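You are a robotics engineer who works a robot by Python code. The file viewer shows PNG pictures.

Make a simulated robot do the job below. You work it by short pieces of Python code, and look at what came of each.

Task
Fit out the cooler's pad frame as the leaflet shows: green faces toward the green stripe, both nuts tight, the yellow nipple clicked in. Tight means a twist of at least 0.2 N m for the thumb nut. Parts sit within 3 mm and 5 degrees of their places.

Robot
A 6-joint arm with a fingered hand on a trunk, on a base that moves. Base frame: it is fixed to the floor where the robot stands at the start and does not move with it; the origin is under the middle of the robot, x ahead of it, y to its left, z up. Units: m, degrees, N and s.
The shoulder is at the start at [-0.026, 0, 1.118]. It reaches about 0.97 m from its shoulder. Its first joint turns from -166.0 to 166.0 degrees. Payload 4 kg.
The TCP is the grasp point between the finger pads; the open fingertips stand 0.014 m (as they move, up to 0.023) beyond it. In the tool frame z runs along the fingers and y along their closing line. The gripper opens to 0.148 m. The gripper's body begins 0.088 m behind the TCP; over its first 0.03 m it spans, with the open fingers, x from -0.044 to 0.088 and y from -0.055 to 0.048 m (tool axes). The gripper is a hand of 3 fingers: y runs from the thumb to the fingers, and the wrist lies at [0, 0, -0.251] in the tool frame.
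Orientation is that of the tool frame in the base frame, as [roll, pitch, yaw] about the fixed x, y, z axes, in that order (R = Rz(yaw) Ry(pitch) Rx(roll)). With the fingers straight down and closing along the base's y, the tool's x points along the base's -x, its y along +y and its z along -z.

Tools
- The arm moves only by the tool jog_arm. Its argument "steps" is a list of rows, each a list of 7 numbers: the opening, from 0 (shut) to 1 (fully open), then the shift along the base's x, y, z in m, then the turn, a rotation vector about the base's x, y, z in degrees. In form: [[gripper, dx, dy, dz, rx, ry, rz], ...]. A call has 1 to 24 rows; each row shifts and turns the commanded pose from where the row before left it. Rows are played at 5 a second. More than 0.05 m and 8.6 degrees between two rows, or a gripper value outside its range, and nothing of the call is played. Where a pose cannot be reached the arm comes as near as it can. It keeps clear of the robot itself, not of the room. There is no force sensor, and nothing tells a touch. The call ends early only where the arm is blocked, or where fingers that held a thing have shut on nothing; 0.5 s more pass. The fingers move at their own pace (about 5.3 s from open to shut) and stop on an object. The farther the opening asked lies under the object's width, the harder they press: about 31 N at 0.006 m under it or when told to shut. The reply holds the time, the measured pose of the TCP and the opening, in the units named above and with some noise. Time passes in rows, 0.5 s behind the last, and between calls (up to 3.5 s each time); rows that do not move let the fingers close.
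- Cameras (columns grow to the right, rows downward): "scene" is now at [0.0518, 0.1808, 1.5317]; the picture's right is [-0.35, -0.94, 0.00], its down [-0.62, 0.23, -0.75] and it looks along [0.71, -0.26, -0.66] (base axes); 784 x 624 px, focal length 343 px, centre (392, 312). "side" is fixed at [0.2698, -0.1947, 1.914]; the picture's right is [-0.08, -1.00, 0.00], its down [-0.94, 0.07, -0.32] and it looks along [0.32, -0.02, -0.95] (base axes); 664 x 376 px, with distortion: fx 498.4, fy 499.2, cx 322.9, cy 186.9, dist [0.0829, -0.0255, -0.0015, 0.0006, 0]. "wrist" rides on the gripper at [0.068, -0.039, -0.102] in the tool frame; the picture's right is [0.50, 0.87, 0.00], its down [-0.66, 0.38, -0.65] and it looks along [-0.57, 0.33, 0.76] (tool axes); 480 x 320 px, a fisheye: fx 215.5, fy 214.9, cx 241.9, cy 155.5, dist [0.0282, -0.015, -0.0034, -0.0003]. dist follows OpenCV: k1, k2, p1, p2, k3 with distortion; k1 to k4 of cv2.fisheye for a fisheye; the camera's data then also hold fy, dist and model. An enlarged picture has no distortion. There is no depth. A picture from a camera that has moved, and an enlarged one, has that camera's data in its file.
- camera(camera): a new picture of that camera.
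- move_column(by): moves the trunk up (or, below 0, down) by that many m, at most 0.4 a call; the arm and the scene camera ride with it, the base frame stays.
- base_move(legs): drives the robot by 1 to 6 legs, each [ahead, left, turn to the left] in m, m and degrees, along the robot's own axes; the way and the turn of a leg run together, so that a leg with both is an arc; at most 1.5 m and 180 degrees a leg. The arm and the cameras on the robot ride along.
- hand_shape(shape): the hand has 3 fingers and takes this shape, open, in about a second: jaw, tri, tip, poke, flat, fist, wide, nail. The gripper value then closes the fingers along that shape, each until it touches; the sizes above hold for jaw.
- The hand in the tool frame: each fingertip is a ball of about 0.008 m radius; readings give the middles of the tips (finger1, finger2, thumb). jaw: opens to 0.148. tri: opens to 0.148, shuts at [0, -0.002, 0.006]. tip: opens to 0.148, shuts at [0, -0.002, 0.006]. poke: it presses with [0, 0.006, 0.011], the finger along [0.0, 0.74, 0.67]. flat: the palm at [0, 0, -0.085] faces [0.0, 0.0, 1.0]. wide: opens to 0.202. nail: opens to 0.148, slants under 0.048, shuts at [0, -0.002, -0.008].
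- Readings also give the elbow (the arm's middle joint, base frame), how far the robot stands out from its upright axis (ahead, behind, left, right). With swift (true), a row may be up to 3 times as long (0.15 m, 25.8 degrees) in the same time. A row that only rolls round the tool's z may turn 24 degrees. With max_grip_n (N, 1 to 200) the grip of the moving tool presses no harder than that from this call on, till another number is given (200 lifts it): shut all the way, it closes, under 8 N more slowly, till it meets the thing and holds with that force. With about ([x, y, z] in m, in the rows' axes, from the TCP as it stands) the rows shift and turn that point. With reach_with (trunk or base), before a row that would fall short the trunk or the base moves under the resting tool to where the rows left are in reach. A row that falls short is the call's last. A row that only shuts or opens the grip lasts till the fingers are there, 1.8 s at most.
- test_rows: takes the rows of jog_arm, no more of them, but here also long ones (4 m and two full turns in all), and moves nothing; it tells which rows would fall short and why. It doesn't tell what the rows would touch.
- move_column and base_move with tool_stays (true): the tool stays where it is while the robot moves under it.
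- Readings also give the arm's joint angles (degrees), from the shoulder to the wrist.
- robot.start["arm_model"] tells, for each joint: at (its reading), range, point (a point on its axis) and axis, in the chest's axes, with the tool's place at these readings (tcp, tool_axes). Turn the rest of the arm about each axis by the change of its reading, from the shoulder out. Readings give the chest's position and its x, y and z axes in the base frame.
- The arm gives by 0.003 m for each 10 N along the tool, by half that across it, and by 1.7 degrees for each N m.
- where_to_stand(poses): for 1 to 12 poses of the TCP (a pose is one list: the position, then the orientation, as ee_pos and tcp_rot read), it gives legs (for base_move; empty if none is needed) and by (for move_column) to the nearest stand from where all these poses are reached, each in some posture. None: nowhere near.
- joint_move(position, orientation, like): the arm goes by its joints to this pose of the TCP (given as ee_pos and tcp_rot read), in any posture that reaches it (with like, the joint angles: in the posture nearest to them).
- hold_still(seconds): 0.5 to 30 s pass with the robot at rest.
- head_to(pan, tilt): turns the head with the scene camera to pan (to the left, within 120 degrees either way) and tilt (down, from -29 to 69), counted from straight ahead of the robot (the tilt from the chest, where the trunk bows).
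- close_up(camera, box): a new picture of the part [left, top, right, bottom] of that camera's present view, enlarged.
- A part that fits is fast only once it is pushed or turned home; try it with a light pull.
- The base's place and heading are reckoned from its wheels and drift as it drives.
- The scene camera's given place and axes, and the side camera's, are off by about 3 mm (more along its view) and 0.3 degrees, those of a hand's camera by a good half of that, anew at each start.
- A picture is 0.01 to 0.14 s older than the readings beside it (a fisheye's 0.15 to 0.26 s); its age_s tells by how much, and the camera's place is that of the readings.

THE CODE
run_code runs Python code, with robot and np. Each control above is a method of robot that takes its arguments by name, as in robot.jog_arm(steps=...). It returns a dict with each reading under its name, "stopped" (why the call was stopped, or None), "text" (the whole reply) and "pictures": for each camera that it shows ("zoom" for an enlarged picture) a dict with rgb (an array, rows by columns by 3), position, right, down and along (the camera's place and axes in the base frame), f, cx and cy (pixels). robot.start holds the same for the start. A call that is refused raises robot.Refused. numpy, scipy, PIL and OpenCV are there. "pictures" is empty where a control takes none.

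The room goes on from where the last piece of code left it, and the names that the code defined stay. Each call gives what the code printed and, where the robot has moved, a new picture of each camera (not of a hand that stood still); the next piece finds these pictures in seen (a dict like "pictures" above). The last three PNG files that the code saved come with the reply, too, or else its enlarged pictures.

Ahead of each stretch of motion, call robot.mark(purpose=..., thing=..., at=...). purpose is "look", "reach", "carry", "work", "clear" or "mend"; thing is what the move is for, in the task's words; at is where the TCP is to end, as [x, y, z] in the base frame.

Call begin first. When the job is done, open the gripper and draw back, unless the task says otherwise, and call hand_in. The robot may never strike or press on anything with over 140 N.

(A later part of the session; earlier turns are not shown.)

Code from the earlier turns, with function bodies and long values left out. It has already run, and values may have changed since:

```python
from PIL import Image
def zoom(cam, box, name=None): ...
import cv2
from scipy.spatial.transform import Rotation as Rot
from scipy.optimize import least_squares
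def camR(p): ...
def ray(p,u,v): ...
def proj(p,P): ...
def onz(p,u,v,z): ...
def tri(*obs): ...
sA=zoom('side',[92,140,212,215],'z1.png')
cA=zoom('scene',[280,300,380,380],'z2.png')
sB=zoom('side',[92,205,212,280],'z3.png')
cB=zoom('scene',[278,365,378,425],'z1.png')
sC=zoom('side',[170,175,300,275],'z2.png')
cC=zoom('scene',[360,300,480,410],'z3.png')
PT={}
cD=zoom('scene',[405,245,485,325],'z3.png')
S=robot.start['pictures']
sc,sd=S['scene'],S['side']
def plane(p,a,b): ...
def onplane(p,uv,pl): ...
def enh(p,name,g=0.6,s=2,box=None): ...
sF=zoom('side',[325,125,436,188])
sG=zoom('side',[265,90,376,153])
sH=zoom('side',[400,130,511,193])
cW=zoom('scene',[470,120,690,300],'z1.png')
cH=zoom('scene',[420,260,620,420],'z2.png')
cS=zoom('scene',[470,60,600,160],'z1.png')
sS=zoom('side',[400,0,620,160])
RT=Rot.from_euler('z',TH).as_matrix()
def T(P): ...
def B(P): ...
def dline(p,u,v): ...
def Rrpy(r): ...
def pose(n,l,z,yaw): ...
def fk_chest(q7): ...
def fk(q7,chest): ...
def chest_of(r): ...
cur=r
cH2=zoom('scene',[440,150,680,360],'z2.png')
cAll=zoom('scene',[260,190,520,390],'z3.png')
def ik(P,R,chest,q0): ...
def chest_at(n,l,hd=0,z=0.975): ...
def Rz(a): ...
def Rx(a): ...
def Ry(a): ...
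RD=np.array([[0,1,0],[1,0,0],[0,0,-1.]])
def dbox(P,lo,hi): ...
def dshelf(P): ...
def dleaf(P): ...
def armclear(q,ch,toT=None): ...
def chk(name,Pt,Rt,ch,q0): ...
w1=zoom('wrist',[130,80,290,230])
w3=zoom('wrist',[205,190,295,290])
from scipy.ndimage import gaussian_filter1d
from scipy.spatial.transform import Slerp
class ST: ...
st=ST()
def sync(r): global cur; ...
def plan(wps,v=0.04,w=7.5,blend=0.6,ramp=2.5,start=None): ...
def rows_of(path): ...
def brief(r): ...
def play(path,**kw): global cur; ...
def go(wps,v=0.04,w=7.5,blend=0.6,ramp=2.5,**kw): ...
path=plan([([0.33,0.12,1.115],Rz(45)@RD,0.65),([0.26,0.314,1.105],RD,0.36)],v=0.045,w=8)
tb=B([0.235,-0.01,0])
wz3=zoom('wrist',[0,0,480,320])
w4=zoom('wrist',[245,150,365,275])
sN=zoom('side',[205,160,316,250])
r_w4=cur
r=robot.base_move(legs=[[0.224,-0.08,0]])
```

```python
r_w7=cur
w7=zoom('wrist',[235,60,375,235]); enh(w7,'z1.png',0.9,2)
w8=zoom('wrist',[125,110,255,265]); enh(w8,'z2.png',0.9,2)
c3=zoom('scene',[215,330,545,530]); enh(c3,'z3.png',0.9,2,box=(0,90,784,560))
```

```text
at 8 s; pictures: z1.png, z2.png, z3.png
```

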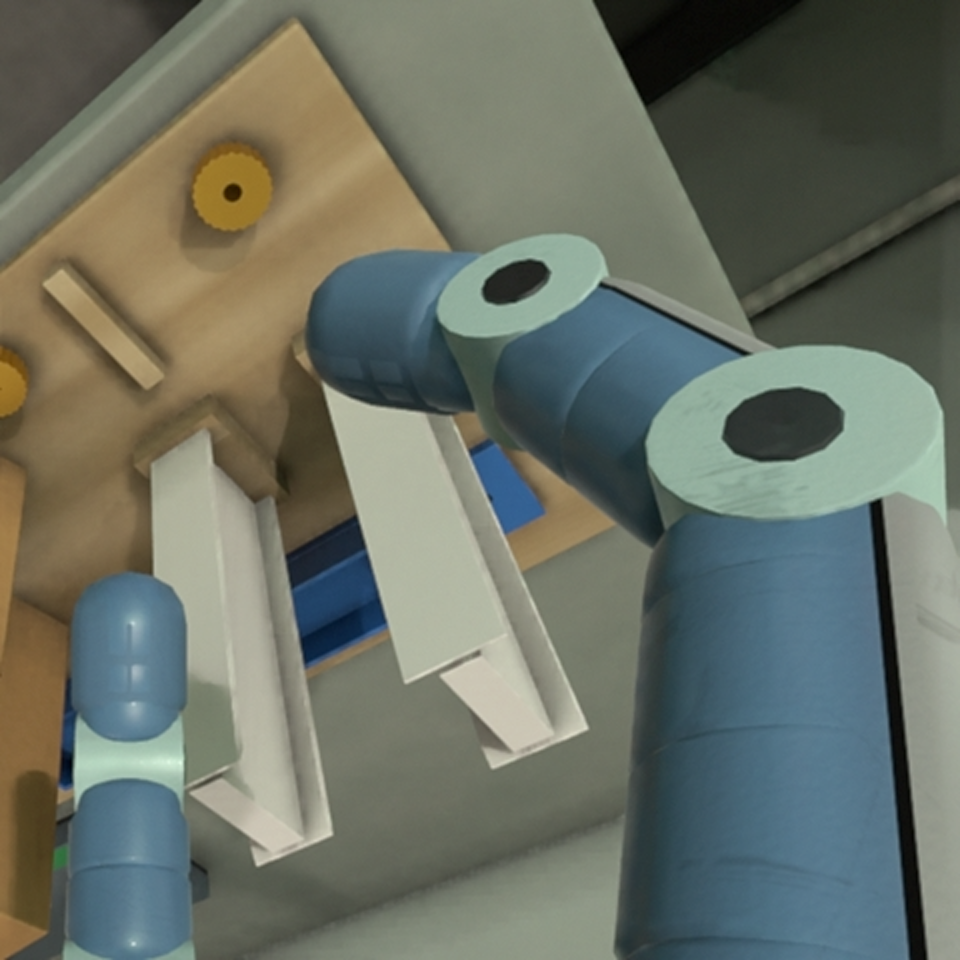

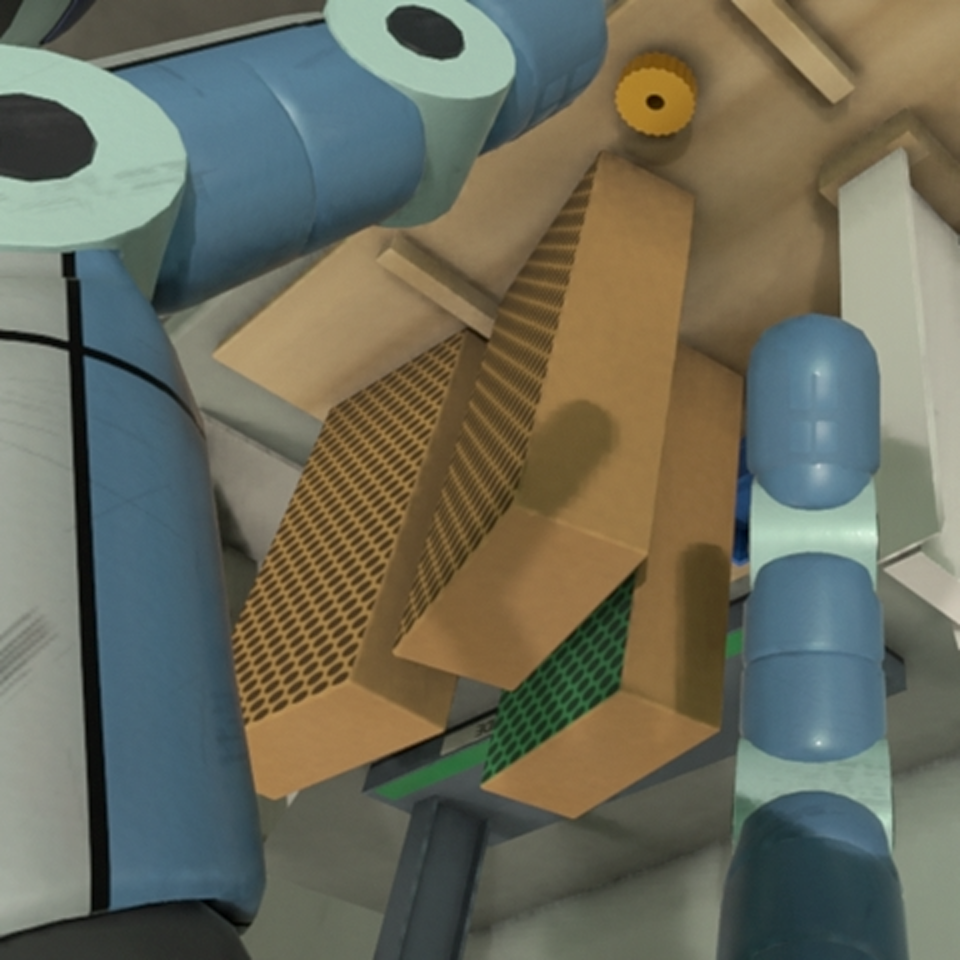

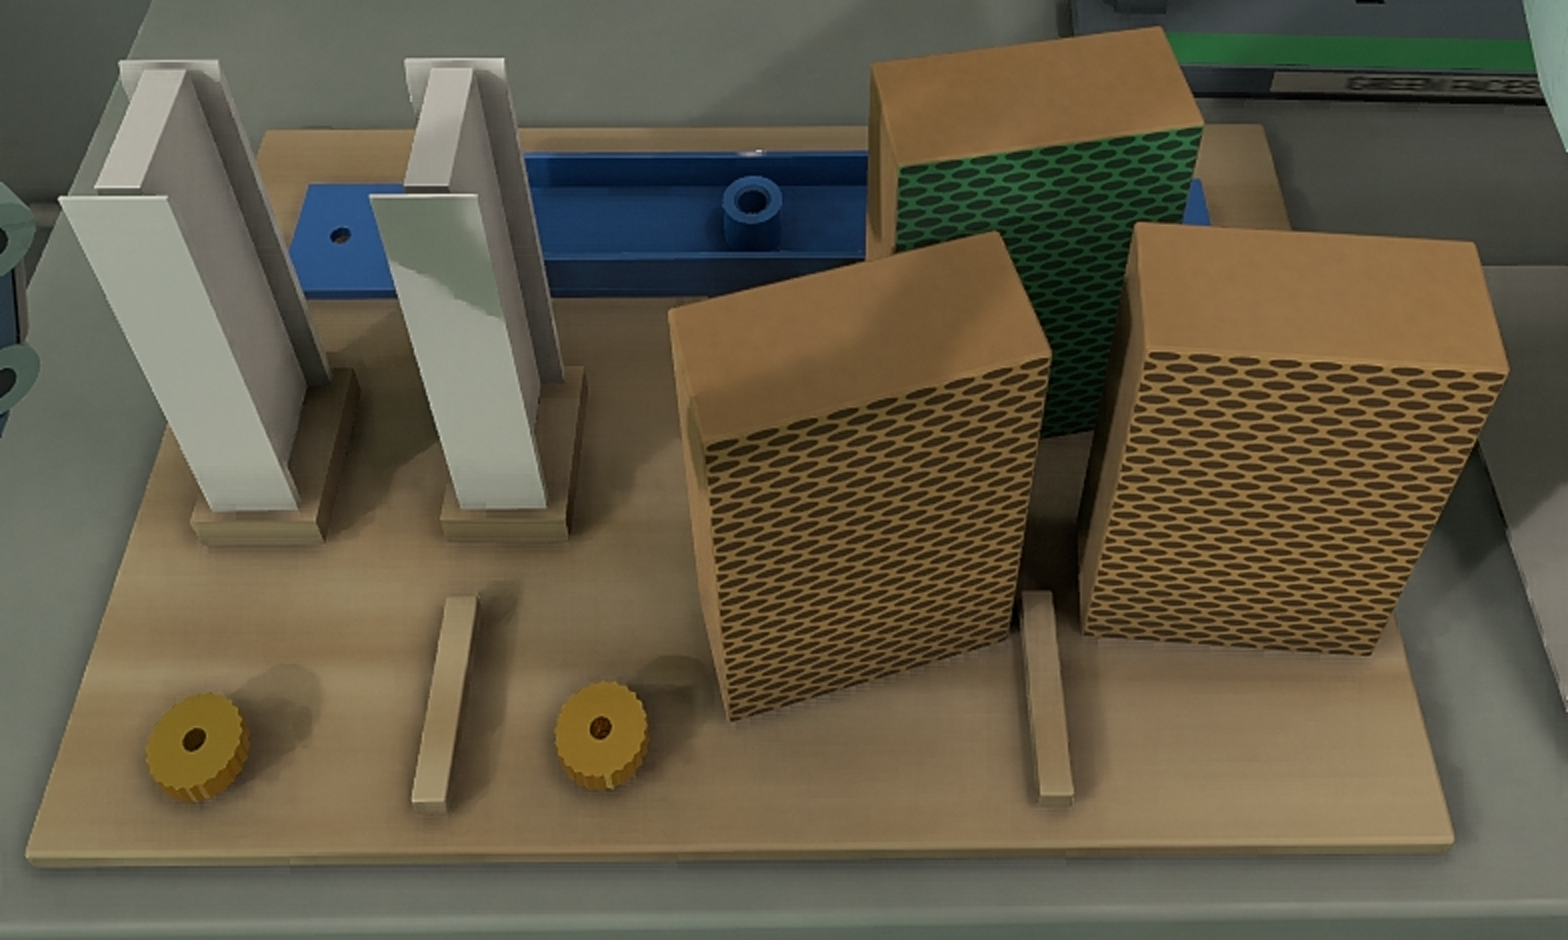

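```python
OBS=[]
def add(p,cam,rid,stand,d,s=1,off=(0,0)):
    q={k:v for k,v in p.items() if k!='rgb'};q['R']=camR(p)
    for k,(u,v) in d.items(): OBS.append((q,cam,rid,stand,k,(u+.5)/s+off[0],(v+.5)/s+off[1]))
D1={'d1wFL':((82,188),(121,193)),'d1wFR':((112,195),(165,193)),'d1wBL':((126,86),(150,91)),'d1wBR':((156,94),(192,91)),
'd1fFL':((58,190),(87,201)),'d1fFR':((129,207),(191,201)),'d1fBL':((110,72),(124,83)),'d1fBR':((179,90),(223,83)),
'd2wFL':((286,242),(420,192)),'d2wFR':((316,250),(464,192)),'d2wBL':((328,139),(438,90)),'d2wBR':((357,147),(480,90)),
'd2fFL':((261,244),(388,200)),'d2fFR':((333,262),(493,199)),'d2fBL':((311,125),(410,82)),'d2fBR':((381,143),(510,82)),
'd1bFR':((277,333),(276,584)),'d2bBR':((492,280),(552,469)),'holeL':((353,91),(294,331))}
add(sA,'side',0,0,{k:v[0] for k,v in D1.items()});add(cA,'scene',0,0,{k:v[1] for k,v in D1.items()})
add(cA,'scene',0,0,{'d2bFL':(447,583),'d2bFR':(539,583),'d1bFL':(185,584),'boss':(755,288)})
D2={'AFL':((107,226),(117,300)),'AFR':((292,227),(358,250)),'ABL':((112,147),(90,222)),'ABR':((296,147),(325,176)),
'AbFL':((187,291),(131,566)),'AbFR':((343,291),(341,517)),
'BFL':((339,237),(421,248)),'BFR':((511,299),(675,261)),'BBL':((370,162),(423,171)),'BBR':((541,223),(665,183)),'BbFR':((532,354),(616,527)),
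'CFL':((261,93),(253,136)),'CFR':((441,110),(480,110)),'CBL':((274,17),(235,69)),'CBR':((450,34),(454,45))}
add(sC,'side',0,0,{k:v[0] for k,v in D2.items()});add(cC,'scene',0,0,{k:v[1] for k,v in D2.items()})
add(sB,'side',0,0,{'nut1':(183,155),'nut2':(448.5,224)});add(cB,'scene',0,0,{'nut1':(205,350),'nut2':(619,341)})
add(sN,'side',0,0,{'boss':(344,107)},2)
add(sG,'side',0,0,{'studL':(519,104),'pLfFR':(566,321),'pLfFL':(437,285),'pLfBR':(656,68),'pLbFR':(582,711)},2)
add(cD,'scene',0,0,{'studL':(336,72),'pLfFR':(380,168),'pLfFL':(314,167),'pLfBR':(368,91),'pLbFR':(337,532)})
add(sH,'side',0,0,{'studR':(838,171)},2);add(cW,'scene',0,0,{'studR':(321,474)})
add(cAll,'scene',1,0,{'studL':(563,44),'pLfFR':(582,85),'nut1':(98.5,524),'nut2':(285,520.5),'d1fFL':(49,249),'d2fFL':(186,249),'d2fFR':(234,249),'d2fBR':(242,205),'d2bFR':(257,446),'d1bFL':(99,446),'BFR':(686,316),'BbFR':(644,505),'AbFL':(344,525),'CBR':(544,205)})
add(w1,'wrist',1,0,{'BFR':(220,410),'BFL':(499,640),'BBR':(105,490),'BBL':(388,698),'AFL':(830,792),'AFR':(568,682),'ABR':(498,754),'CBR':(174,770),'CBL':(438,879),'CFL':(507,825),'CFR':(236,704),'BbFR':(371,110),'AbFL':(795,451),'AbFR':(602,348),'nut2':(865.5,519.5)},2)
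add(w3,'wrist',1,0,{'d2fFL':(809,613),'d2fFR':(752,578),'d1fFL':(630,506),'d1fFR':(560,463),'d2fBR':(592,630),'d2fBL':(657,662),'d2bFR':(675,66),'d2bFL':(721,104)},2)
add(w4,'wrist',2,0,{'nut1':(556,105),'nut2':(265,253),'AbFL':(191,274),'AFL':(243,675),'ABL':(337,706),'CBL':(328,818),'CFL':(256,790),'d2fFR':(533,743),'d2fFL':(622,721),'d2bFR':(412,316),'d2bFL':(480,286),'d2fBR':(599,790),'boss':(416,506)},2)
add(w7,'wrist',3,1,{'nut1':(232.5,192),'d1fFR':(404,682),'d1fFL':(506,633),'d1fBR':(493,769),'d1fBL':(588,728),'d1wFR':(440,673),'d1wFL':(482,654),'d1wBR':(514,754),'d1wBL':(553,736),'d2fBR':(256,866),'d2fBL':(332,834),'d2wFR':(191,791),'d2wFL':(225,777),'d2wBL':(302,840),'d2bFR':(151,465),'d2bFL':(207,428)},2)
add(w8,'wrist',3,1,{'nut2':(654.5,101),'AbFL':(601,151),'ABL':(647,552),'AFL':(514,504),'AFR':(393,654),'ABR':(511,690),'CBL':(720,728),'CBR':(575,819),'CFR':(480,786),'CFL':(620,690),'BFL':(352,680),'BbFR':(329,410)},2)
add(c3,'scene',3,1,{'nut1':(194,738),'nut2':(600,727),'d1fFL':(58,197),'d1fFR':(167,196),'d1fBL':(119,60),'d1fBR':(218,60),'d2fFL':(369,195),'d2fFR':(478,194),'d2fBL':(404,58),'d2fBR':(504,58),'d2wFL':(404,184),'d2wFR':(450,184),'d2wBL':(429,68),'d2wBR':(472,68),'d1bFL':(211,510),'d1bFR':(298,510),'d2bFL':(459,509),'d2bFR':(546,509),'holeL':(340,235),'boss':(752,200),'AFL':(703,446),'AFR':(1051,355),'ABL':(668,311),'ABR':(999,231),'AbFL':(731,721),'AbFR':(1011,637),'BFL':(1144,348),'BFR':(1508,373),'BBL':(1135,222),'BBR':(1475,242),'BbFR':(1371,656),'CFL':(896,166),'CFR':(1204,124),'CBL':(870,65),'CBR':(1162,27)},2,(0,90))
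LEVEL=[['AFL','AFR','ABL','ABR','BFL','BFR','BBL','BBR','CFL','CFR','CBL','CBR'],['AbFL','AbFR','BbFR'],['nut1','nut2'],['studL','studR'],['d1wFL','d1wFR','d1wBL','d1wBR','d2wFL','d2wFR','d2wBL','d2wBR']]
VERT=[('AFL','AbFL'),('AFR','AbFR'),('BFR','BbFR')]
def rv(x): return cv2.Rodrigues(np.asarray(x,float))[0]
PIV=np.array([0.6,-0.1,0])
def campose(p,cam,rid,stand,X):
    o=np.array(p['position'],float);R=p['R'] if 'R' in p else camR(p)
    for key in (('m',cam),('r',cam,rid)):
        if key in X: d=X[key];o=o+R@d[:3];R=R@rv(d[3:])
    if ('s',stand) in X and cam!='side':
        d=X[('s',stand)];Rs=rv([0,0,d[2]]);o=Rs@(o-PIV)+PIV+[d[0],d[1],0];R=Rs@R
    return o,R
def bundle():
    names=sorted({o[4] for o in OBS if sum(1 for x in OBS if x[4]==o[4])>1})
    sig={('m','side'):[.003,.003,.005]+[.005]*3,('m','scene'):[.003,.003,.005]+[.005]*3,('m','wrist'):[.0018,.0018,.003]+[.003]*3}
    for p,cam,rid,stand,*_ in OBS:
        if cam=='wrist': sig[('r',cam,rid)]=[.0006]*3+[.002]*3
        if cam=='scene': sig[('r',cam,rid)]=[.0004]*3+[.0006]*3
        if stand: sig[('s',stand)]=[.006,.006,.008]
    keys=list(sig);x0=[np.zeros(len(sig[k])) for k in keys]+[tri(*[(o[0],o[5],o[6]) for o in OBS if o[4]==n])[0] for n in names]
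    cut=np.cumsum([len(a) for a in x0])[:-1];obs=[o for o in OBS if o[4] in names]
    def un(x): return dict(zip(keys+names,np.split(x,cut)))
    def f(x):
        X=un(x);res=[];cache={}
        for p,cam,rid,stand,k,u,v in obs:
            if id(p) not in cache: cache[id(p)]=campose(p,cam,rid,stand,X)
            o,R=cache[id(p)];c=(X[k]-o)@R;s_=np.hypot(0.5,p['f']/c[2]*(0.0004 if k[0] in 'ABC' else 0.00015))
            res+=[(p['cx']+p['f']*c[0]/c[2]-u)/s_,(p['cy']+p['f']*c[1]/c[2]-v)/s_]
        for k in keys: res+=list(X[k]/sig[k])
        for g in LEVEL: z=np.array([X[k][2] for k in g if k in X]);res+=list((z-z.mean())/.0003)
        for a,b in VERT: res+=list((X[a]-X[b])[:2]/.0005)
        return np.array(res)
    s=least_squares(f,np.concatenate(x0),x_scale=0.001,loss='soft_l1');X=un(s.x);SD=un(np.sqrt(np.diag(np.linalg.inv(s.jac.T@s.jac))))
    rr=s.fun[:2*len(obs)].reshape(-1,2);print('rms',rr.std(),[(o[1],o[2],o[4],e.round(1)) for o,e in zip(obs,rr) if abs(e).max()>2.5])
    for k in keys: print(k,(X[k]*1000).round(1),'+-',(SD[k]*1000).round(1))
    return X,SD
X,SD=bundle()
for k in X:
    if isinstance(k,str): print(k,T(X[k]),(SD[k]*1000).round(1))
```

```text
rms 24.679562162244082 [('side', 0, 'd2fBR', array([-0.9,  2.7])), ('scene', 0, 'd2bFL', array([-4.6, -2.2])), ('side', 0, 'BFL', array([-0.5, -2.5])), ('scene', 1, 'd2bFR', array([-1. , -2.8])), ('wrist', 1, 'BFR', array([ -9.6, -13.8])), ('wrist', 1, 'BFL', array([ 7.5, -2.9])), ('wrist', 1, 'BBR', array([-11.1,  -4.3])), ('wrist', 1, 'BBL', array([5.7, 4.6])), ('wrist', 1, 'AFL', array([33. ,  4.7])), ('wrist', 1, 'AFR', array([12. , -0.4])), ('wrist', 1, 'ABR', array([11.7, 10.2])), ('wrist', 1, 'CBR', array([-0.2, 19.6])), ('wrist', 1, 'CBL', array([17.3, 25.1])), ('wrist', 1, 'CFL', array([18.3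, 16.7])), ('wrist', 1, 'CFR', array([-0.7, 10.1])), ('wrist', 1, 'AbFL', array([23.1,  4.3])), ('wrist', 1, 'AbFR', array([11.7,  2.3])), ('wrist', 1, 'nut2', array([44. ,  7.2])), ('wrist', 1, 'd2fFL', array([-49. , -22.8])), ('wrist', 1, 'd2fFR', array([-71.3, -35.1])), ('wrist', 1, 'd1fFL', array([271.8, 167. ])), ('wrist', 1, 'd1fFR', array([268.1, 165.8])), ('wrist', 1, 'd2fBR', array([-83.8, -11.1])), ('wrist', 1, 'd2fBL', array([-68.7,  -1.1])), ('wrist', 1, 'd2bFR', array([-65.9, -78.4])), ('wrist', 1, 'd2bFL', array([-50.6, -66.1])), ('wrist', 2, 'd2bFR', array([-2.6, -0. ])), ('wrist', 2, 'd2bFL', array([-2.6,  0.6])), ('wrist', 3, 'd2wFL', array([-2.7,  0.4])), ('wrist', 3, 'd2bFR', array([-3.3, -0.6])), ('wrist', 3, 'd2bFL', array([-2.7, -0.5])), ('scene', 3, 'd2bFL', array([-3.1,  0.3]))]
('m', 'side') [14.3  4.4  7.4 -0.5  1.1  2.1] +- [5.2 4.8 9.1 2.  2.  3.1]
('m', 'scene') [ 22.5 -11.2   8.4   2.4   1.4  -1.6] +- [2.8 9.1 6.8 1.9 2.7 2.3]
('m', 'wrist') [-12.2  23.3  14.1   2.4  -4.8   2.6] +- [3.5 8.9 7.7 2.2 3.2 2.8]
('r', 'scene', 0) [ 0.2  0.7  1.7 -1.3 -0.  -0.4] +- [0.4 1.1 1.6 1.1 0.5 0.6]
('r', 'scene', 1) [-0.1 -0.2 -1.   0.6 -0.   0.2] +- [0.4 0.4 1.  0.9 0.5 0.6]
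('r', 'wrist', 1) [  0.1   0.    1.5  77.9 -33.7  52.6] +- [ 0.6  0.6  1.9  4.7 17.2  5.3]
('r', 'wrist', 2) [ 0.1  0.3 -0.1 -1.5  0.7 -1. ] +- [0.6 0.7 0.6 1.9 1.8 1.8]
('r', 'wrist', 3) [-0.4 -0.1 -0.3  0.   0.3 -0.2] +- [0.7 0.6 0.6 1.7 1.7 1.7]
('s', 1) [-7.6  1.  -0.3] +- [2.7 1.3 1.3]
('r', 'scene', 3) [-0.  -0.3  0.   0.1  0.1  0.1] +- [0.4 0.5 0.4 0.6 0.6 0.6]
ABL [0.4854 0.2138 1.0385] [ 4.1  2.6 12.3]
ABR [0.5096 0.1293 1.0382] [ 4.1  3.4 12.3]
AFL [0.449  0.2025 1.0381] [ 4.   2.6 12.3]
AFR [0.4728 0.1191 1.0382] [ 4.   3.3 12.3]
AbFL [0.449  0.2024 0.8843] [ 4.   2.6 13.5]
AbFR [0.4726 0.1188 0.8842] [ 4.1  3.3 13.6]
BBL [0.5123 0.0933 1.0382] [ 4.1  3.7 12.3]
BBR [0.5057 0.0065 1.0384] [ 4.   4.5 12.3]
BFL [0.4745 0.0965 1.0382] [ 4.   3.5 12.3]
BFR [0.4673 0.0097 1.0384] [ 4.   4.4 12.3]
BbFR [0.4672 0.0094 0.8844] [ 4.   4.4 13.5]
CBL [0.5687 0.1617 1.0382] [ 4.4  3.3 12.3]
CBR [0.5835 0.076  1.0382] [ 4.4  4.2 12.3]
CFL [0.5308 0.1551 1.0382] [ 4.2  3.2 12.3]
CFR [0.5457 0.0694 1.0381] [ 4.2  4.  12.3]
boss [0.6213 0.2022 0.9088] [ 4.9  3.1 13.3]
d1bFL [0.5074 0.369  0.898 ] [ 4.6  2.  13.5]
d1bFR [0.5083 0.3421 0.8969] [ 4.5  2.1 13.4]
d1fBL [0.555  0.3688 1.0546] [ 4.7  2.  12.1]
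d1fBR [0.5552 0.3418 1.0546] [ 4.7  2.1 12.1]
d1fFL [0.5081 0.3685 1.0543] [ 4.5  2.  12.1]
d1fFR [0.5089 0.3416 1.0537] [ 4.4  2.  12.2]
d1wBL [0.5515 0.3609 1.0548] [ 4.7  2.  12.1]
d1wBR [0.5517 0.3495 1.0547] [ 4.7  2.1 12.1]
d1wFL [0.5109 0.3605 1.0546] [ 4.5  2.  12.1]
d1wFR [0.5113 0.3491 1.0543] [ 4.4  2.  12.1]
d2bBR [0.5545 0.264  0.896 ] [ 4.6  2.5 13.4]
d2bFL [0.5059 0.2912 0.9012] [ 4.4  2.4 13.4]
d2bFR [0.5056 0.2631 0.9014] [ 4.4  2.4 13.4]
d2fBL [0.5552 0.2906 1.0551] [ 4.6  2.3 12.1]
d2fBR [0.5552 0.2632 1.0552] [ 4.5  2.4 12.1]
d2fFL [0.5079 0.2901 1.0554] [ 4.3  2.2 12.1]
d2fFR [0.5085 0.2629 1.055 ] [ 4.3  2.3 12.1]
d2wBL [0.5521 0.2825 1.0547] [ 4.5  2.3 12.1]
d2wBR [0.5522 0.2712 1.0546] [ 4.5  2.4 12.1]
d2wFL [0.5118 0.2823 1.0544] [ 4.3  2.2 12.1]
d2wFR [0.5119 0.2709 1.0543] [ 4.3  2.3 12.1]
holeL [0.6208 0.3562 0.8886] [ 5.2  2.2 13.5]
nut1 [0.4388 0.3542 0.8982] [ 4.2  2.  13.4]
nut2 [0.4416 0.2392 0.8982] [ 4.1  2.3 13.4]
pLbFR [0.7317 0.0322 0.8933] [ 5.3  5.2 13.4]
pLfBR [0.7798 0.0309 1.0498] [ 5.5  5.3 12.1]
pLfFL [0.7327 0.0537 1.0502] [ 5.2  4.9 12.1]
pLfFR [0.7323 0.0323 1.0501] [ 5.2  5.1 12.1]
studL [0.7562 0.0463 1.0714] [ 5.4  5.1 11.9]
studR [ 0.7462 -0.2608  1.0713] [ 4.9  8.3 11.9]
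at 8 s; pictures: none, as the robot has not moved
```

```python
def sw(k): return ('d1' if k[:2]=='d2' else 'd2')+k[2:]
OBS=[(o[:4]+(sw(o[4]),)+o[5:]) if (o[1]=='wrist' and o[2]==1 and o[4][0]=='d') else o for o in OBS]
X,SD=bundle()
for k in X:
    if isinstance(k,str): print(k,T(X[k]),(SD[k]*1000).round(1))
```

```text
rms 0.7138160681165931 [('wrist', 1, 'd1fBR', array([ 2.5, -0.2])), ('wrist', 2, 'd2bFL', array([-2.9, -1. ])), ('wrist', 3, 'd1wBR', array([-0.5, -2.5])), ('wrist', 3, 'd2wFL', array([-2.6,  0.2]))]
('m', 'side') [-1.8  2.1 -1.8  0.4 -0.3 -0.1] +- [1.7 1.6 3.  1.5 1.5 2.2]
('m', 'scene') [ 0.8 -0.9 -0.4  4.6  0.2 -3.3] +- [1.2 1.6 2.1 1.5 1.9 1.7]
('m', 'wrist') [ 0.1 -0.1  0.9  1.2 -0.5 -0.2] +- [1.  1.4 1.7 1.6 1.8 2. ]
('r', 'scene', 0) [ 0.2 -0.1  0.1 -0.3 -0.  -0.1] +- [0.4 0.4 0.4 0.6 0.5 0.5]
('r', 'scene', 1) [-0.2  0.1 -0.3  0.2 -0.1  0.1] +- [0.4 0.4 0.5 0.5 0.5 0.5]
('r', 'wrist', 1) [-0.   0.1 -0.1  0.9  0.4  1.2] +- [0.6 0.6 0.5 1.6 1.7 1.7]
('r', 'wrist', 2) [ 0.2  0.2  0.2 -0.8 -0.3 -1.9] +- [0.6 0.6 0.6 1.6 1.6 2. ]
('r', 'wrist', 3) [-0.2 -0.3 -0.1  0.4 -0.2  0.3] +- [0.6 0.6 0.5 1.5 1.6 1.6]
('s', 1) [-2.2 -0.3 -1.1] +- [1.  0.8 1.2]
('r', 'scene', 3) [ 0.  -0.   0.1  0.1  0.1 -0.1] +- [0.4 0.4 0.4 0.6 0.6 0.6]
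ABL [0.4836 0.2374 1.0289] [0.9 0.9 2. ]
ABR [0.5084 0.1513 1.0287] [1. 1. 2.]
AFL [0.4463 0.2259 1.0287] [0.9 0.8 2. ]
AFR [0.4707 0.1407 1.0287] [0.9 0.9 2. ]
AbFL [0.4463 0.2259 0.8718] [0.9 0.9 2.2]
AbFR [0.4706 0.1407 0.8719] [1.  1.  2.3]
BBL [0.5114 0.1144 1.0288] [1. 1. 2.]
BBR [0.5049 0.0252 1.0288] [1.1 1.2 2. ]
BFL [0.4725 0.1175 1.0286] [1. 1. 2.]
BFR [0.4657 0.0283 1.0287] [1.  1.1 2. ]
BbFR [0.4656 0.0283 0.8718] [1.1 1.2 2.2]
CBL [0.569  0.1845 1.0288] [1.1 1.  2. ]
CBR [0.5844 0.0968 1.0288] [1.1 1.1 2. ]
CFL [0.5303 0.1776 1.0287] [1. 1. 2.]
CFR [0.5457 0.0899 1.0287] [1.1 1.1 2. ]
boss [0.6229 0.2258 0.8965] [1.3 1.  2.3]
d1bFL [0.5068 0.3963 0.8846] [1.2 0.9 2.3]
d1bFR [0.5066 0.3683 0.8851] [1.1 0.9 2.3]
d1fBL [0.5544 0.396  1.0455] [1.1 0.9 2. ]
d1fBR [0.5549 0.3684 1.0453] [1.1 0.9 2. ]
d1fFL [0.5064 0.3956 1.0453] [1.  0.9 2. ]
d1fFR [0.5068 0.3679 1.0451] [1.  0.9 2. ]
d1wBL [0.5509 0.3879 1.0456] [1.1 0.9 2. ]
d1wBR [0.5512 0.3762 1.0454] [1.1 0.9 2. ]
d1wFL [0.5094 0.3874 1.0453] [1.  0.9 2. ]
d1wFR [0.5098 0.3758 1.045 ] [1.  0.9 2. ]
d2bBR [0.5542 0.2887 0.8838] [1.2 0.9 2.3]
d2bFL [0.5068 0.3162 0.8856] [1.2 0.9 2.3]
d2bFR [0.5062 0.2879 0.8863] [1.1 0.9 2.3]
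d2fBL [0.5553 0.316  1.0454] [1.  0.9 2. ]
d2fBR [0.5555 0.2881 1.0455] [1.  0.9 2. ]
d2fFL [0.507  0.3156 1.0455] [0.9 0.8 2. ]
d2fFR [0.5076 0.2877 1.0452] [0.9 0.8 2. ]
d2wBL [0.5518 0.3078 1.0454] [1.  0.9 2. ]
d2wBR [0.5519 0.2962 1.0453] [1.  0.9 2. ]
d2wFL [0.5106 0.3075 1.0451] [1.  0.8 2. ]
d2wFR [0.5107 0.2958 1.045 ] [0.9 0.8 2. ]
holeL [0.6218 0.383  0.8766] [1.4 1.  2.4]
nut1 [0.4359 0.3807 0.8854] [1.  0.8 2.2]
nut2 [0.4391 0.2633 0.8854] [0.9 0.8 2.2]
pLbFR [0.7357 0.0523 0.8817] [1.5 1.5 2.4]
pLfBR [0.7847 0.051  1.0413] [1.6 1.5 2.2]
pLfFL [0.7366 0.0742 1.0416] [1.4 1.4 2.1]
pLfFR [0.7363 0.0523 1.0414] [1.4 1.4 2.1]
studL [0.7607 0.0666 1.0633] [1.5 1.5 2.1]
studR [ 0.751  -0.2471  1.0632] [1.8 2.2 2.2]
at 8 s; pictures: none, as the robot has not moved
```

```python
STAND=1
def standT():
    d=X.get(('s',STAND),np.zeros(3));Rs=rv([0,0,d[2]]);return RT.T@Rs, RT.T@(PIV-Rs@PIV+[d[0],d[1],0])
def T(P): A,b=standT();return np.array(P,float)@A.T+b
def B(P): A,b=standT();return (np.array(P,float)-b)@A
def TR(R): return standT()[0]@R
def BR(R): return standT()[0].T@R
def WP(k): return X[k]@RT
def cal(p,cam,rid=None,stand=None):
    o,R=campose(p,cam,rid,STAND if stand is None else stand,X);q=dict(p);R=RT.T@R
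    q.update(position=o@RT,right=R[:,0],down=R[:,1],along=R[:,2],raw=p);return q
def world():
    a,b=cal(cS,'scene',0,0),cal(sS,'side');pl=plane(a,(0,482),(784,482))
    for uv in [(0,240),(230,297),(463,351)]: print('shelf bot edge',onplane(b,uv,pl))
    print('leaflet TR',tri((cal(sd,'side'),590,255),(cal(sc,'scene',0,0),695,275)),'TL',onz(cal(sN,'side'),628,123,1.12))
    zb=WP('pLbFR')[2];zt=WP('pLfFR')[2]
    for nm,uvs in dict(slotL=[(307,377),(372,396),(417,253),(353,234)],slotR=[(846,535),(913,553),(953,408),(888,390)]).items():
        Q=np.array([onz(cal(sF,'side'),(u+.5)/2,(v+.5)/2,zb) for u,v in uvs]);print(nm,Q.ravel(),Q.mean(0))
    for nm,p,uvs in [('postL top',sG,[(444,267),(525,290),(602,74),(526,53)]),('postR top',sH,[(730,330),(815,354),(870,123),(786,100)])]:
        Q=np.array([onz(cal(p,'side'),u/2,v/2,zt) for u,v in uvs]);print(nm,Q.ravel(),Q.mean(0))
world()
# hand camera in tool axes
def wtool(p,r):
    R=Rrpy(r['tcp_rot']);return R.T@(np.array(p['position'])-r['ee_pos']),R.T@camR(p)
ms=[wtool(S['wrist'],robot.start),wtool(w4,r_w4),wtool(w7,r_w7)]
for m in ms: print(m[0],m[1].T.ravel())
for r_ in (robot.start,r_w4,r_w7):
    P,R,_,_=fk(r_['joint angles'],chest_of(r_));print((P-r_['ee_pos'])*1000,Rot.from_matrix(R@Rrpy(r_['tcp_rot']).T).as_rotvec(degrees=True))
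```

```text
shelf bot edge [ 0.6095 -0.0598  1.3791]
shelf bot edge [ 0.6099 -0.1774  1.3794]
shelf bot edge [ 0.6126 -0.2925  1.3791]
leaflet TR (array([ 0.5826, -0.4491,  1.1233]), [0.8, 0.8]) TL [ 0.5779 -0.029   1.12  ]
slotL [ 0.7421 -0.0316  0.8817  0.7417 -0.0442  0.8817  0.772  -0.045   0.8817  0.7725 -0.0325  0.8817] [ 0.7571 -0.0383  0.8817]
slotR [ 0.7389 -0.1355  0.8817  0.7388 -0.1482  0.8817  0.769  -0.1489  0.8817  0.7692 -0.1364  0.8817] [ 0.754  -0.1423  0.8817]
postL top [0.7402 0.0741 1.0414 0.7398 0.0603 1.0414 0.7812 0.0592 1.0414 0.7815 0.0724 1.0414] [0.7607 0.0665 1.0414]
postR top [ 0.7308 -0.2396  1.0414  0.7304 -0.2532  1.0414  0.7719 -0.2544  1.0414  0.7722 -0.2407  1.0414] [ 0.7513 -0.247   1.0414]
[ 0.0676 -0.0374 -0.103 ] [ 0.501   0.8654  0.0012 -0.654   0.3795 -0.6544 -0.5668  0.3271  0.7562]
[ 0.0684 -0.0399 -0.1016] [ 0.5003  0.8659 -0.0002 -0.6542  0.3778 -0.6552 -0.5672  0.3279  0.7555]
[ 0.0658 -0.0375 -0.1029] [ 0.4979  0.8672  0.0002 -0.6562  0.3769 -0.6537 -0.567   0.3254  0.7567]
[0.1477 0.4033 0.3123] [-0.0464 -0.0897  0.0671]
[ 0.0789  0.657  -0.579 ] [-0.0094  0.0131  0.0169]
[ 0.8612 -1.9207  0.7448] [ 0.0544 -0.0789 -0.1637]
at 8 s; pictures: none, as the robot has not moved
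```

```python
for p,r_ in ((S['wrist'],robot.start),(w4,r_w4),(w7,r_w7)):
    P,R,_,_=fk(r_['joint angles'],chest_of(r_));print(R.T@(np.array(p['position'])-P),(R.T@camR(p)).T.ravel())
a=np.radians(-30);e_r=np.array([np.cos(a),np.sin(a),0]);ti=np.arccos(0.7561)
CAMP=e_r*0.078+[0,0,-0.1024]
al=-e_r*np.sin(ti)+np.array([0,0,np.cos(ti)]);ri=np.array([0.5,np.sqrt(.75),0]);CAMR=np.c_[ri,np.cross(al,ri),al]
def tool_from_cam(p):
    p=p.get('raw',p);R=camR(p)@CAMR.T;return T(np.array(p['position'])-R@CAMP),TR(R)
def dshelf(P): return dbox(P,[0.608,-0.7,1.377],[0.96,0.69,1.402])
def dleaf(P):
    P=np.atleast_2d(P)-np.array([0.43,0,0.864]);u=np.array([0.5,0,0.866]);v=np.array([-0.866,0,0.5])
    return dbox(np.c_[P@u,P[:,1],P@v],[0,-0.455,-0.008],[0.302,-0.026,0.004])
def W_(P=None,R=None,g=None): return (None if P is None else B(P),None if R is None else BR(R),g)
def G(r): return 2*(r-0.008)/0.148
def mark(p,t,at): robot.mark(purpose=p,thing=t,at=[round(float(x),4) for x in B(at)])
d2=np.mean([WP('d2w'+k) for k in('FL','FR','BL','BR')],0);d1=np.mean([WP('d1w'+k) for k in('FL','FR','BL','BR')],0);print(d1,d2)
gp=d2+[-0.015,0,-0.012]
mark('reach','divider',gp)
r=go([W_(gp+[-0.01,0.005,0.06],Rz(0.5)@RD,G(0.026)),W_(gp+[0,0,0.034])]);print(r['fingertips'],tool_from_cam(r['pictures']['wrist']))
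w9=zoom('wrist',[170,90,320,240]); enh(w9,'z1.png',1.2,2)
c4=zoom('scene',[220,290,380,460]); enh(c4,'z2.png',0.9,1.5)
```

```text
[ 0.0676 -0.0378 -0.1027] [ 0.5     0.866  -0.0003 -0.6554  0.3782 -0.6536 -0.5659  0.327   0.7567]
[ 0.0678 -0.04   -0.1022] [ 0.5     0.866  -0.0005 -0.6544  0.3775 -0.6552 -0.5672  0.3279  0.7555]
[ 0.0677 -0.0384 -0.1022] [ 0.5004  0.8658  0.0018 -0.6545  0.3796 -0.6538 -0.5668  0.326   0.7567]
[0.5304 0.3818 1.0453] [0.5312 0.3018 1.0452]
t 10.0 stopped None T [0.5176 0.3016 1.0668] err mm [ 1.4 -0.2 -0.4] rot err [ 0.1   0.2  -0.16] w 0.0355 q [-29.9, -2.1, 0.0, 90.1, -5.7, 81.6, 49.9] chest [0.1615, -0.0811, 0.9753]
Traceback (most recent call last):
  File "code25", line 19, in <module>
    r=go([W_(gp+[-0.01,0.005,0.06],Rz(0.5)@RD,G(0.026)),W_(gp+[0,0,0.034])]);print(r['fingertips'],tool_from_cam(r['pictures']['wrist']))
                                                                                                                 ~~~~~~~~~~~~~^^^^^^^^^
KeyError: 'wrist'
at 10 s; pictures: scene, wrist, side
```

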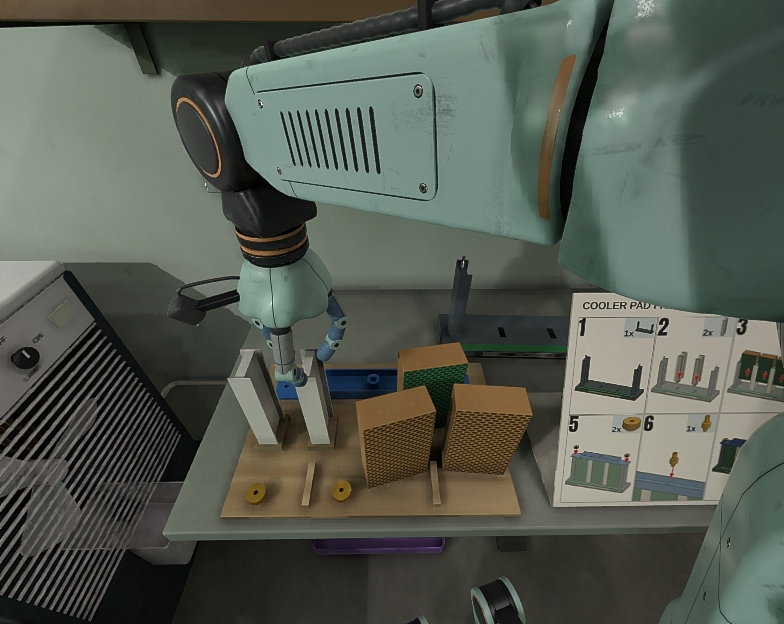

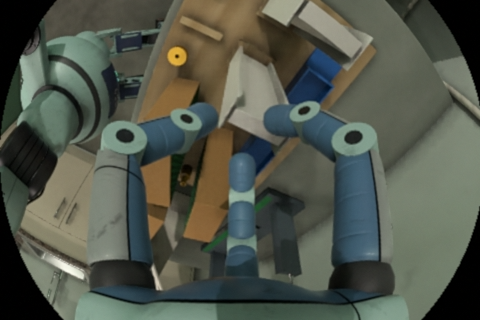

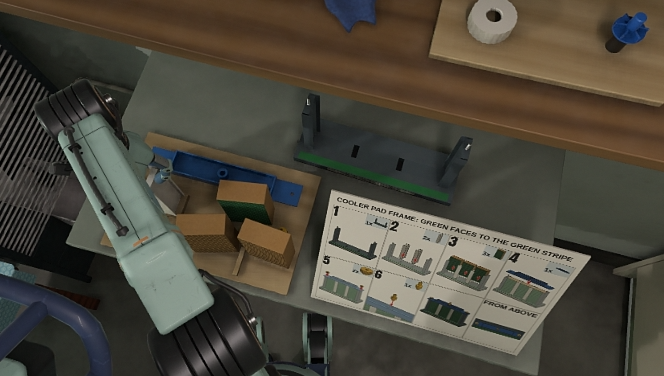

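```python
def Z(cam,box): return cal(zoom(cam,[int(round(b)) for b in box]),cam)
def Zat(cam,P,size,asp=None):
    p=cal(robot.camera(camera=cam)['pictures'][cam],cam);u,v=proj(p,P)[0];h,w=p['rgb'].shape[:2]
    a=1 if cam=='wrist' else h/w
    return Z(cam,[max(0,u-size/2),max(0,v-size*a/2),min(w,u+size/2),min(h,v+size*a/2)])
def show(p,name,edges=(),pts=(),g=0.9,s=2,box=None,cl=False):
    im=p['rgb']
    if cl:
        lab=cv2.cvtColor(im,cv2.COLOR_RGB2LAB);lab[...,0]=cv2.createCLAHE(3,(4,4)).apply(lab[...,0]);im=cv2.cvtColor(lab,cv2.COLOR_LAB2RGB)
    im=((im/255.)**g*255).astype(np.uint8);im=cv2.resize(im,None,fx=s,fy=s,interpolation=cv2.INTER_CUBIC)
    for a,b in edges:
        for u,v in proj(p,np.linspace(a,b,max(3,int(np.linalg.norm(np.diff(proj(p,[a,b]),axis=0))*s/9)))): cv2.circle(im,(int(u*s),int(v*s)),1,(255,0,0),-1)
    for P in pts:
        u,v=proj(p,P)[0];cv2.drawMarker(im,(int(u*s),int(v*s)),(255,0,255),cv2.MARKER_CROSS,9,1)
    if box: im=im[int(box[1]*s):int(box[3]*s),int(box[0]*s):int(box[2]*s)]
    Image.fromarray(im).save(name)
def rect(a,b,z,c=(0,0)):
    Q=[np.array([c[0]+x,c[1]+y,z]) for x,y in((-a,-b),(a,-b),(a,b),(-a,b))];return [(Q[i],Q[(i+1)%4]) for i in range(4)]
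def circ(r_,z,c=(0,0),n=16):
    Q=[np.array([c[0]+r_*np.cos(t),c[1]+r_*np.sin(t),z]) for t in np.arange(n)*2*np.pi/n];return [(Q[i],Q[(i+1)%n]) for i in range(n)]
def put(E,P,R=np.eye(3)): return [(R@a+P,R@b+P) for a,b in E]
A_=lambda *x: np.array(x,float)
DIVTOP=rect(.0207,.006,0)+[(A_(x,-.014,0),A_(x,.014,0)) for x in(-.024,.024)]
DIVV=[(A_(x,y,-.02),A_(x,y,-.16)) for x in(-.0228,.0228) for y in(-.014,.014)]
w9=Z('wrist',[180,35,330,200]);Pt,Rt=tool_from_cam(w9);print(Pt,cur['fingertips'])
tips=[Pt+Rt@np.array(t) for t in cur['fingertips']]
show(w9,'z1.png',put(DIVTOP+DIVV,d2,Rz(.5)),tips,1.1)
c4=Zat('scene',d2+[0,0,.03],135);show(c4,'z2.png',put(DIVTOP,d2,Rz(.5)),tips,s=1.5)
```

```text
[0.5172 0.3023 1.0663] [[0.0219, 0.0135, 0.0047], [-0.0225, 0.0128, 0.0063], [-0.0005, -0.0262, 0.0061]]
at 10 s; pictures: z1.png, z2.png
```

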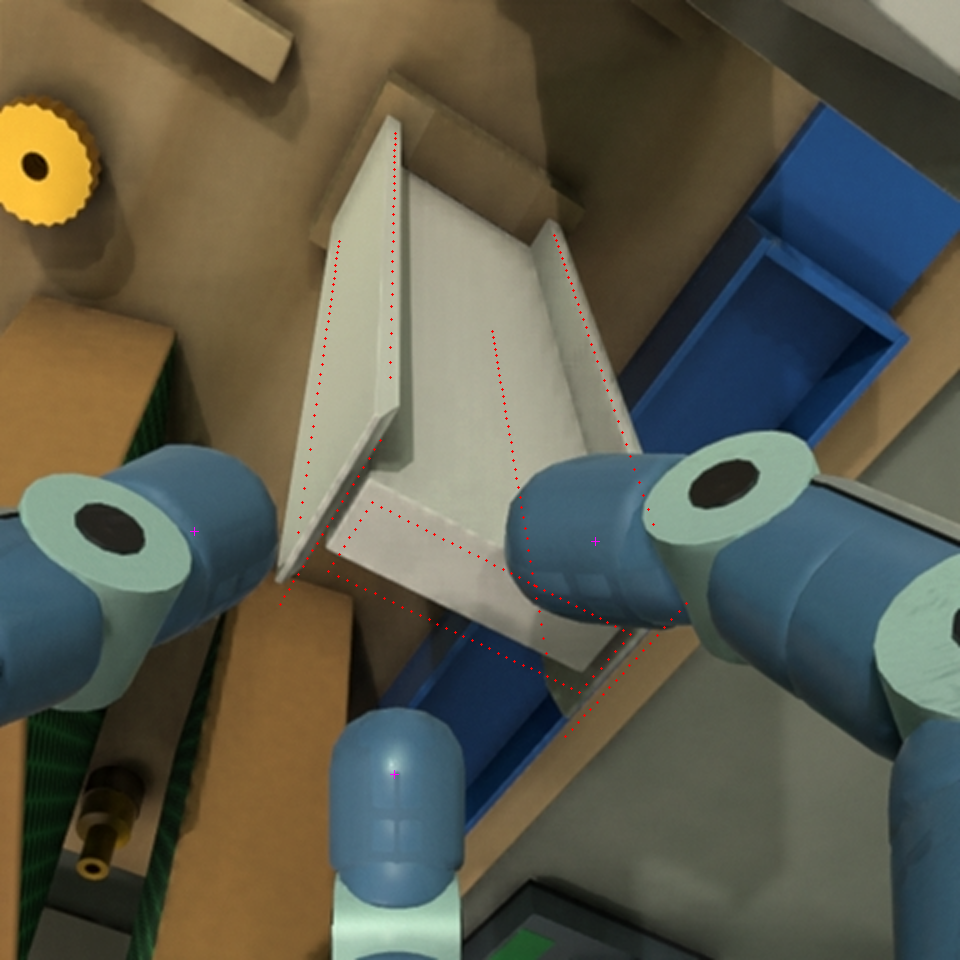

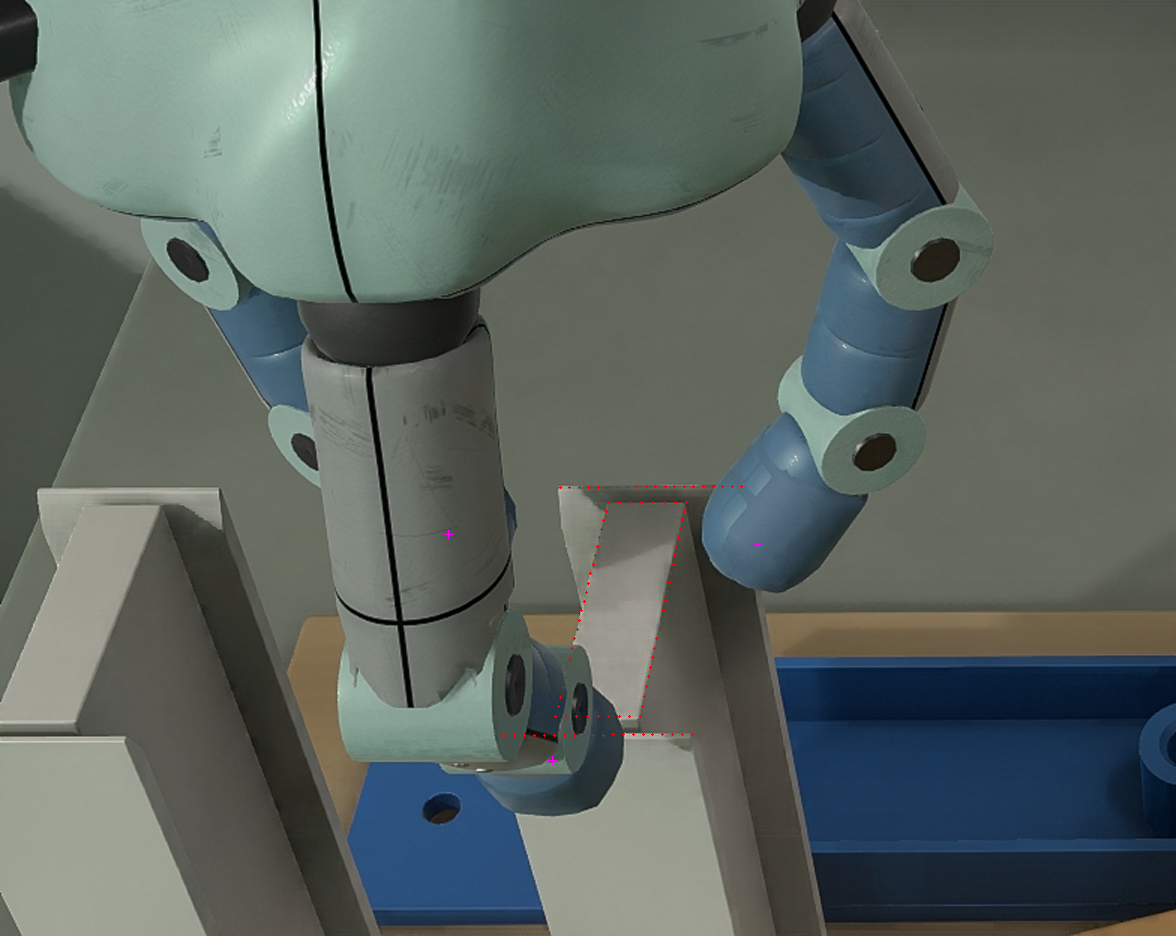

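```python
add(w9['raw'],'wrist',4,1,{'d2wFL':(368,471),'d2wFR':(328,547),'d2wBR':(582,670),'d2fFR':(279,581),'d2fFL':(380,413),'d2bFL':(388,114),'d2bFR':(333,227),'nut2':(34.5,166)},2)
add(c4['raw'],'scene',3,1,{'d2wBL':(608,503),'d2wBR':(686,503),'d2fBL':(558,487),'d2fFR':(693,735),'d2wFR':(639,717),'d1fFR':(126,739),'d1fBR':(219,489),'d1fBL':(37,490),'d1wBR':(163,505),'d1wFR':(76,721)},1.5)
HOBS=[]  # hand points seen: (picture,cam,rid,stand,wrist picture,wrist rid,tool point,u,v,sigma_m)
def tipT(i,r_): a=np.radians([30,150,-90][i]);return A_(r_*np.cos(a),r_*np.sin(a),.006)
def lite(p): p=p.get('raw',p);q={k:v for k,v in p.items() if k!='rgb'};q['R']=camR(p);return q
for i,uv in enumerate([(590,540),(397,776),(194,529)]): HOBS.append((lite(w9),'wrist',4,1,lite(w9),4,tipT(i,.0258),uv[0]/2,uv[1]/2,.0006))
HOBS.append((lite(c4),'scene',3,1,lite(w9),4,tipT(1,.0258),759/1.5,535/1.5,.0006))
for i,uv in enumerate([(270,577),(91,309),(434,350)]): HOBS.append((lite(cH),'scene',0,0,lite(S['wrist']),0,tipT(i,.082),*uv,.001))
for i,uv in enumerate([(286,562),(93,356),(421,384)]): HOBS.append((lite(cH2),'scene',1,0,lite(w1),1,tipT(i,.082),*uv,.001))
def bundle():
    names=sorted({o[4] for o in OBS if sum(1 for x in OBS if x[4]==o[4])>1})
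    sig={('m','side'):[.003,.003,.005]+[.005]*3,('m','scene'):[.003,.003,.005]+[.005]*3,('m','wrist'):[.0018,.0018,.003]+[.003]*3}
    for p,cam,rid,stand,*_ in OBS+HOBS+[(0,'wrist',h[5],h[3]) for h in HOBS]:
        if cam=='wrist': sig[('r',cam,rid)]=[.0009]*3+[.002]*3
        if cam=='scene': sig[('r',cam,rid)]=[.0005]*3+[.0007]*3
        if stand: sig[('s',stand)]=[.006,.006,.008]
    keys=list(sig);x0=[np.zeros(len(sig[k])) for k in keys]+[tri(*[(o[0],o[5],o[6]) for o in OBS if o[4]==n])[0] for n in names]
    cut=np.cumsum([len(a) for a in x0])[:-1];obs=[o for o in OBS if o[4] in names]
    def un(x): return dict(zip(keys+names,np.split(x,cut)))
    def f(x):
        X=un(x);res=[];cache={}
        for p,cam,rid,stand,k,u,v in obs:
            if id(p) not in cache: cache[id(p)]=campose(p,cam,rid,stand,X)
            o,R=cache[id(p)];c=(X[k]-o)@R;s_=np.hypot(0.5,p['f']/c[2]*(0.0005 if k[0] in 'ABC' else 0.00025))
            res+=[(p['cx']+p['f']*c[0]/c[2]-u)/s_,(p['cy']+p['f']*c[1]/c[2]-v)/s_]
        for p,cam,rid,stand,wp,wr,tp,u,v,sm in HOBS:
            ow,Rw=campose(wp,'wrist',wr,stand,{k:X[k] for k in (('r','wrist',wr),('s',stand)) if k in X});Rt=Rw@CAMR.T;P=ow+Rt@(tp-CAMP)
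            o,R=campose(p,cam,rid,stand,X);c=(P-o)@R;s_=p['f']/c[2]*sm
            res+=[(p['cx']+p['f']*c[0]/c[2]-u)/s_,(p['cy']+p['f']*c[1]/c[2]-v)/s_]
        for k in keys: res+=list(X[k]/sig[k])
        for g in LEVEL: z=np.array([X[k][2] for k in g if k in X]);res+=list((z-z.mean())/.0003)
        for a,b in VERT: res+=list((X[a]-X[b])[:2]/.0005)
        return np.array(res)
    s=least_squares(f,np.concatenate(x0),x_scale=0.001,loss='soft_l1');X=un(s.x);SD=un(np.sqrt(np.diag(np.linalg.inv(s.jac.T@s.jac))))
    rr=s.fun[:2*len(obs)].reshape(-1,2);print('rms',rr.std(),[(o[1],o[2],o[4],e.round(1)) for o,e in zip(obs,rr) if abs(e).max()>2.5],'hand',s.fun[2*len(obs):2*len(obs)+2*len(HOBS)].round(1))
    for k in keys: print(k,(X[k]*1000).round(1))
    return X,SD
X,SD=bundle();world()
d2=np.mean([WP('d2w'+k) for k in('FL','FR','BL','BR')],0);d1=np.mean([WP('d1w'+k) for k in('FL','FR','BL','BR')],0);print(d1,d2,WP('studL'),WP('studR'),WP('AFL'),WP('AbFL'))
```

```text
rms 0.6178949392490367 [('wrist', 2, 'd2bFL', array([-2.8, -0.5])), ('wrist', 4, 'd2wFL', array([0.8, 2.8]))] hand [ 0.4 -2.2 -0.9  0.5 -0.2 -0.2  1.2 -2.   0.6 -0.6  0.6  0.1 -0.6  0.3 -0.2  0.1  1.1  0.  -0.7  1.5]
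('m', 'side') [-2.3  1.9  1.7 -0.1 -0.4 -0.6]
('m', 'scene') [ 0.5  0.3  2.1  4.4  0.1 -3.7]
('m', 'wrist') [ 0.4 -0.1  3.3  2.2 -0.1 -0.4]
('r', 'scene', 0) [ 0.2 -0.1  0.3 -0.3 -0.1 -0.1]
('r', 'scene', 1) [-0.1  0.1 -0.3  0.3 -0.   0.2]
('r', 'wrist', 1) [-0.4 -0.2 -0.3  1.2  0.3  1.3]
('r', 'wrist', 2) [ 0.4  0.   0.2 -0.6 -0.4 -2.5]
('r', 'wrist', 3) [-0.2 -1.3 -0.3 -0.1 -0.2 -0.3]
('s', 1) [-2.4 -0.2 -1.2]
('r', 'scene', 3) [-0.1 -0.1  0.   0.1  0.1 -0.1]
('r', 'wrist', 4) [0.2 1.9 0.2 1.1 0.2 0.3]
('r', 'wrist', 0) [ 0.3  0.2  0.1 -0.1 -0.  -0. ]
shelf bot edge [ 0.61   -0.0588  1.3766]
shelf bot edge [ 0.6104 -0.1764  1.3768]
shelf bot edge [ 0.6131 -0.2912  1.3765]
leaflet TR (array([ 0.5832, -0.4477,  1.1212]), [0.8, 0.8]) TL [ 0.5775 -0.0284  1.12  ]
slotL [ 0.742  -0.0308  0.8799  0.7416 -0.0434  0.8799  0.7719 -0.0442  0.8799  0.7724 -0.0316  0.8799] [ 0.757  -0.0375  0.8799]
slotR [ 0.7389 -0.1345  0.8799  0.7388 -0.1472  0.8799  0.7689 -0.1479  0.8799  0.7691 -0.1354  0.8799] [ 0.754  -0.1412  0.8799]
postL top [0.7402 0.0748 1.0392 0.7398 0.061  1.0392 0.7812 0.06   1.0392 0.7815 0.0731 1.0392] [0.7607 0.0672 1.0392]
postR top [ 0.731  -0.2384  1.0392  0.7306 -0.252   1.0392  0.7721 -0.2531  1.0392  0.7724 -0.2396  1.0392] [ 0.7515 -0.2458  1.0392]
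[0.5306 0.382  1.0432] [0.5314 0.3021 1.0431] [0.7607 0.0674 1.0611] [ 0.7512 -0.2459  1.061 ] [0.4467 0.2263 1.0267] [0.4466 0.2263 0.87  ]
at 10 s; pictures: none, as the robot has not moved
```

```python
def dshelf(P): return dbox(P,[0.608,-0.7,1.375],[0.96,0.69,1.402])
gp=d2+[-0.0152,0,-0.012]
path=plan([W_(gp,Rz(0.4)@RD,G(0.023))],v=0.02,ramp=2)
path+=[(path[-1][0],path[-1][1],0.0)]*3
r=play(path,max_grip_n=15);print(r['text'])
w10=Z('wrist',[180,20,330,200]);Pt,Rt=tool_from_cam(w10);print(Pt)
tips=[Pt+Rt@np.array(t) for t in cur['fingertips']]
show(w10,'z1.png',put(DIVTOP+DIVV,d2,Rz(.5)),tips,1.1)
c5=Zat('scene',d2+[0,0,-.04],170);show(c5,'z2.png',put(DIVTOP,d2,Rz(.5)),tips,s=1.5)
```

```text
t 12.5 stopped None T [0.5182 0.3018 1.0313] err mm [ 2.  -0.3  0.2] rot err [ 0.1   0.2  -0.07] w 0.01 q [-29.3, -1.6, 0.0, 95.5, -5.8, 75.6, 49.9] chest [0.1616, -0.0811, 0.9753]
time: 12.5
ee_pos: [0.5927, 0.1045, 1.0313]
tcp_rot: [-179.8, -0.1, 70.2]
grip_width: 0.01
shape: jaw
fingertips: [[0.0118, 0.0056, 0.0056], [-0.0114, 0.0054, 0.0055], [-0.0004, -0.011, 0.0048]]
joint angles: [-29.3, -1.6, 0.0, 95.5, -5.8, 75.6, 49.9]
elbow: [0.297, -0.0672, 1.33]
joints allow a turn about the tool's z of: [120.0, -220.0]
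trunk travel left (down, up): [-0.119, 0.198]
robot x, y, heading: [0.2292, -0.0807, -0.2]
stands out: [0.419, 0.317, 0.358, 0.26]
chest position: [0.1616, -0.0811, 0.9753]
chest axes: [[0.9781, -0.0011, -0.2079], [0.0011, 1.0, 0.0], [0.2079, -0.0002, 0.9781]]
head pan, tilt: [-20.3, 41.0]
[0.5187 0.3015 1.031 ]
at 13 s; pictures: scene, wrist, side, z1.png, z2.png
```

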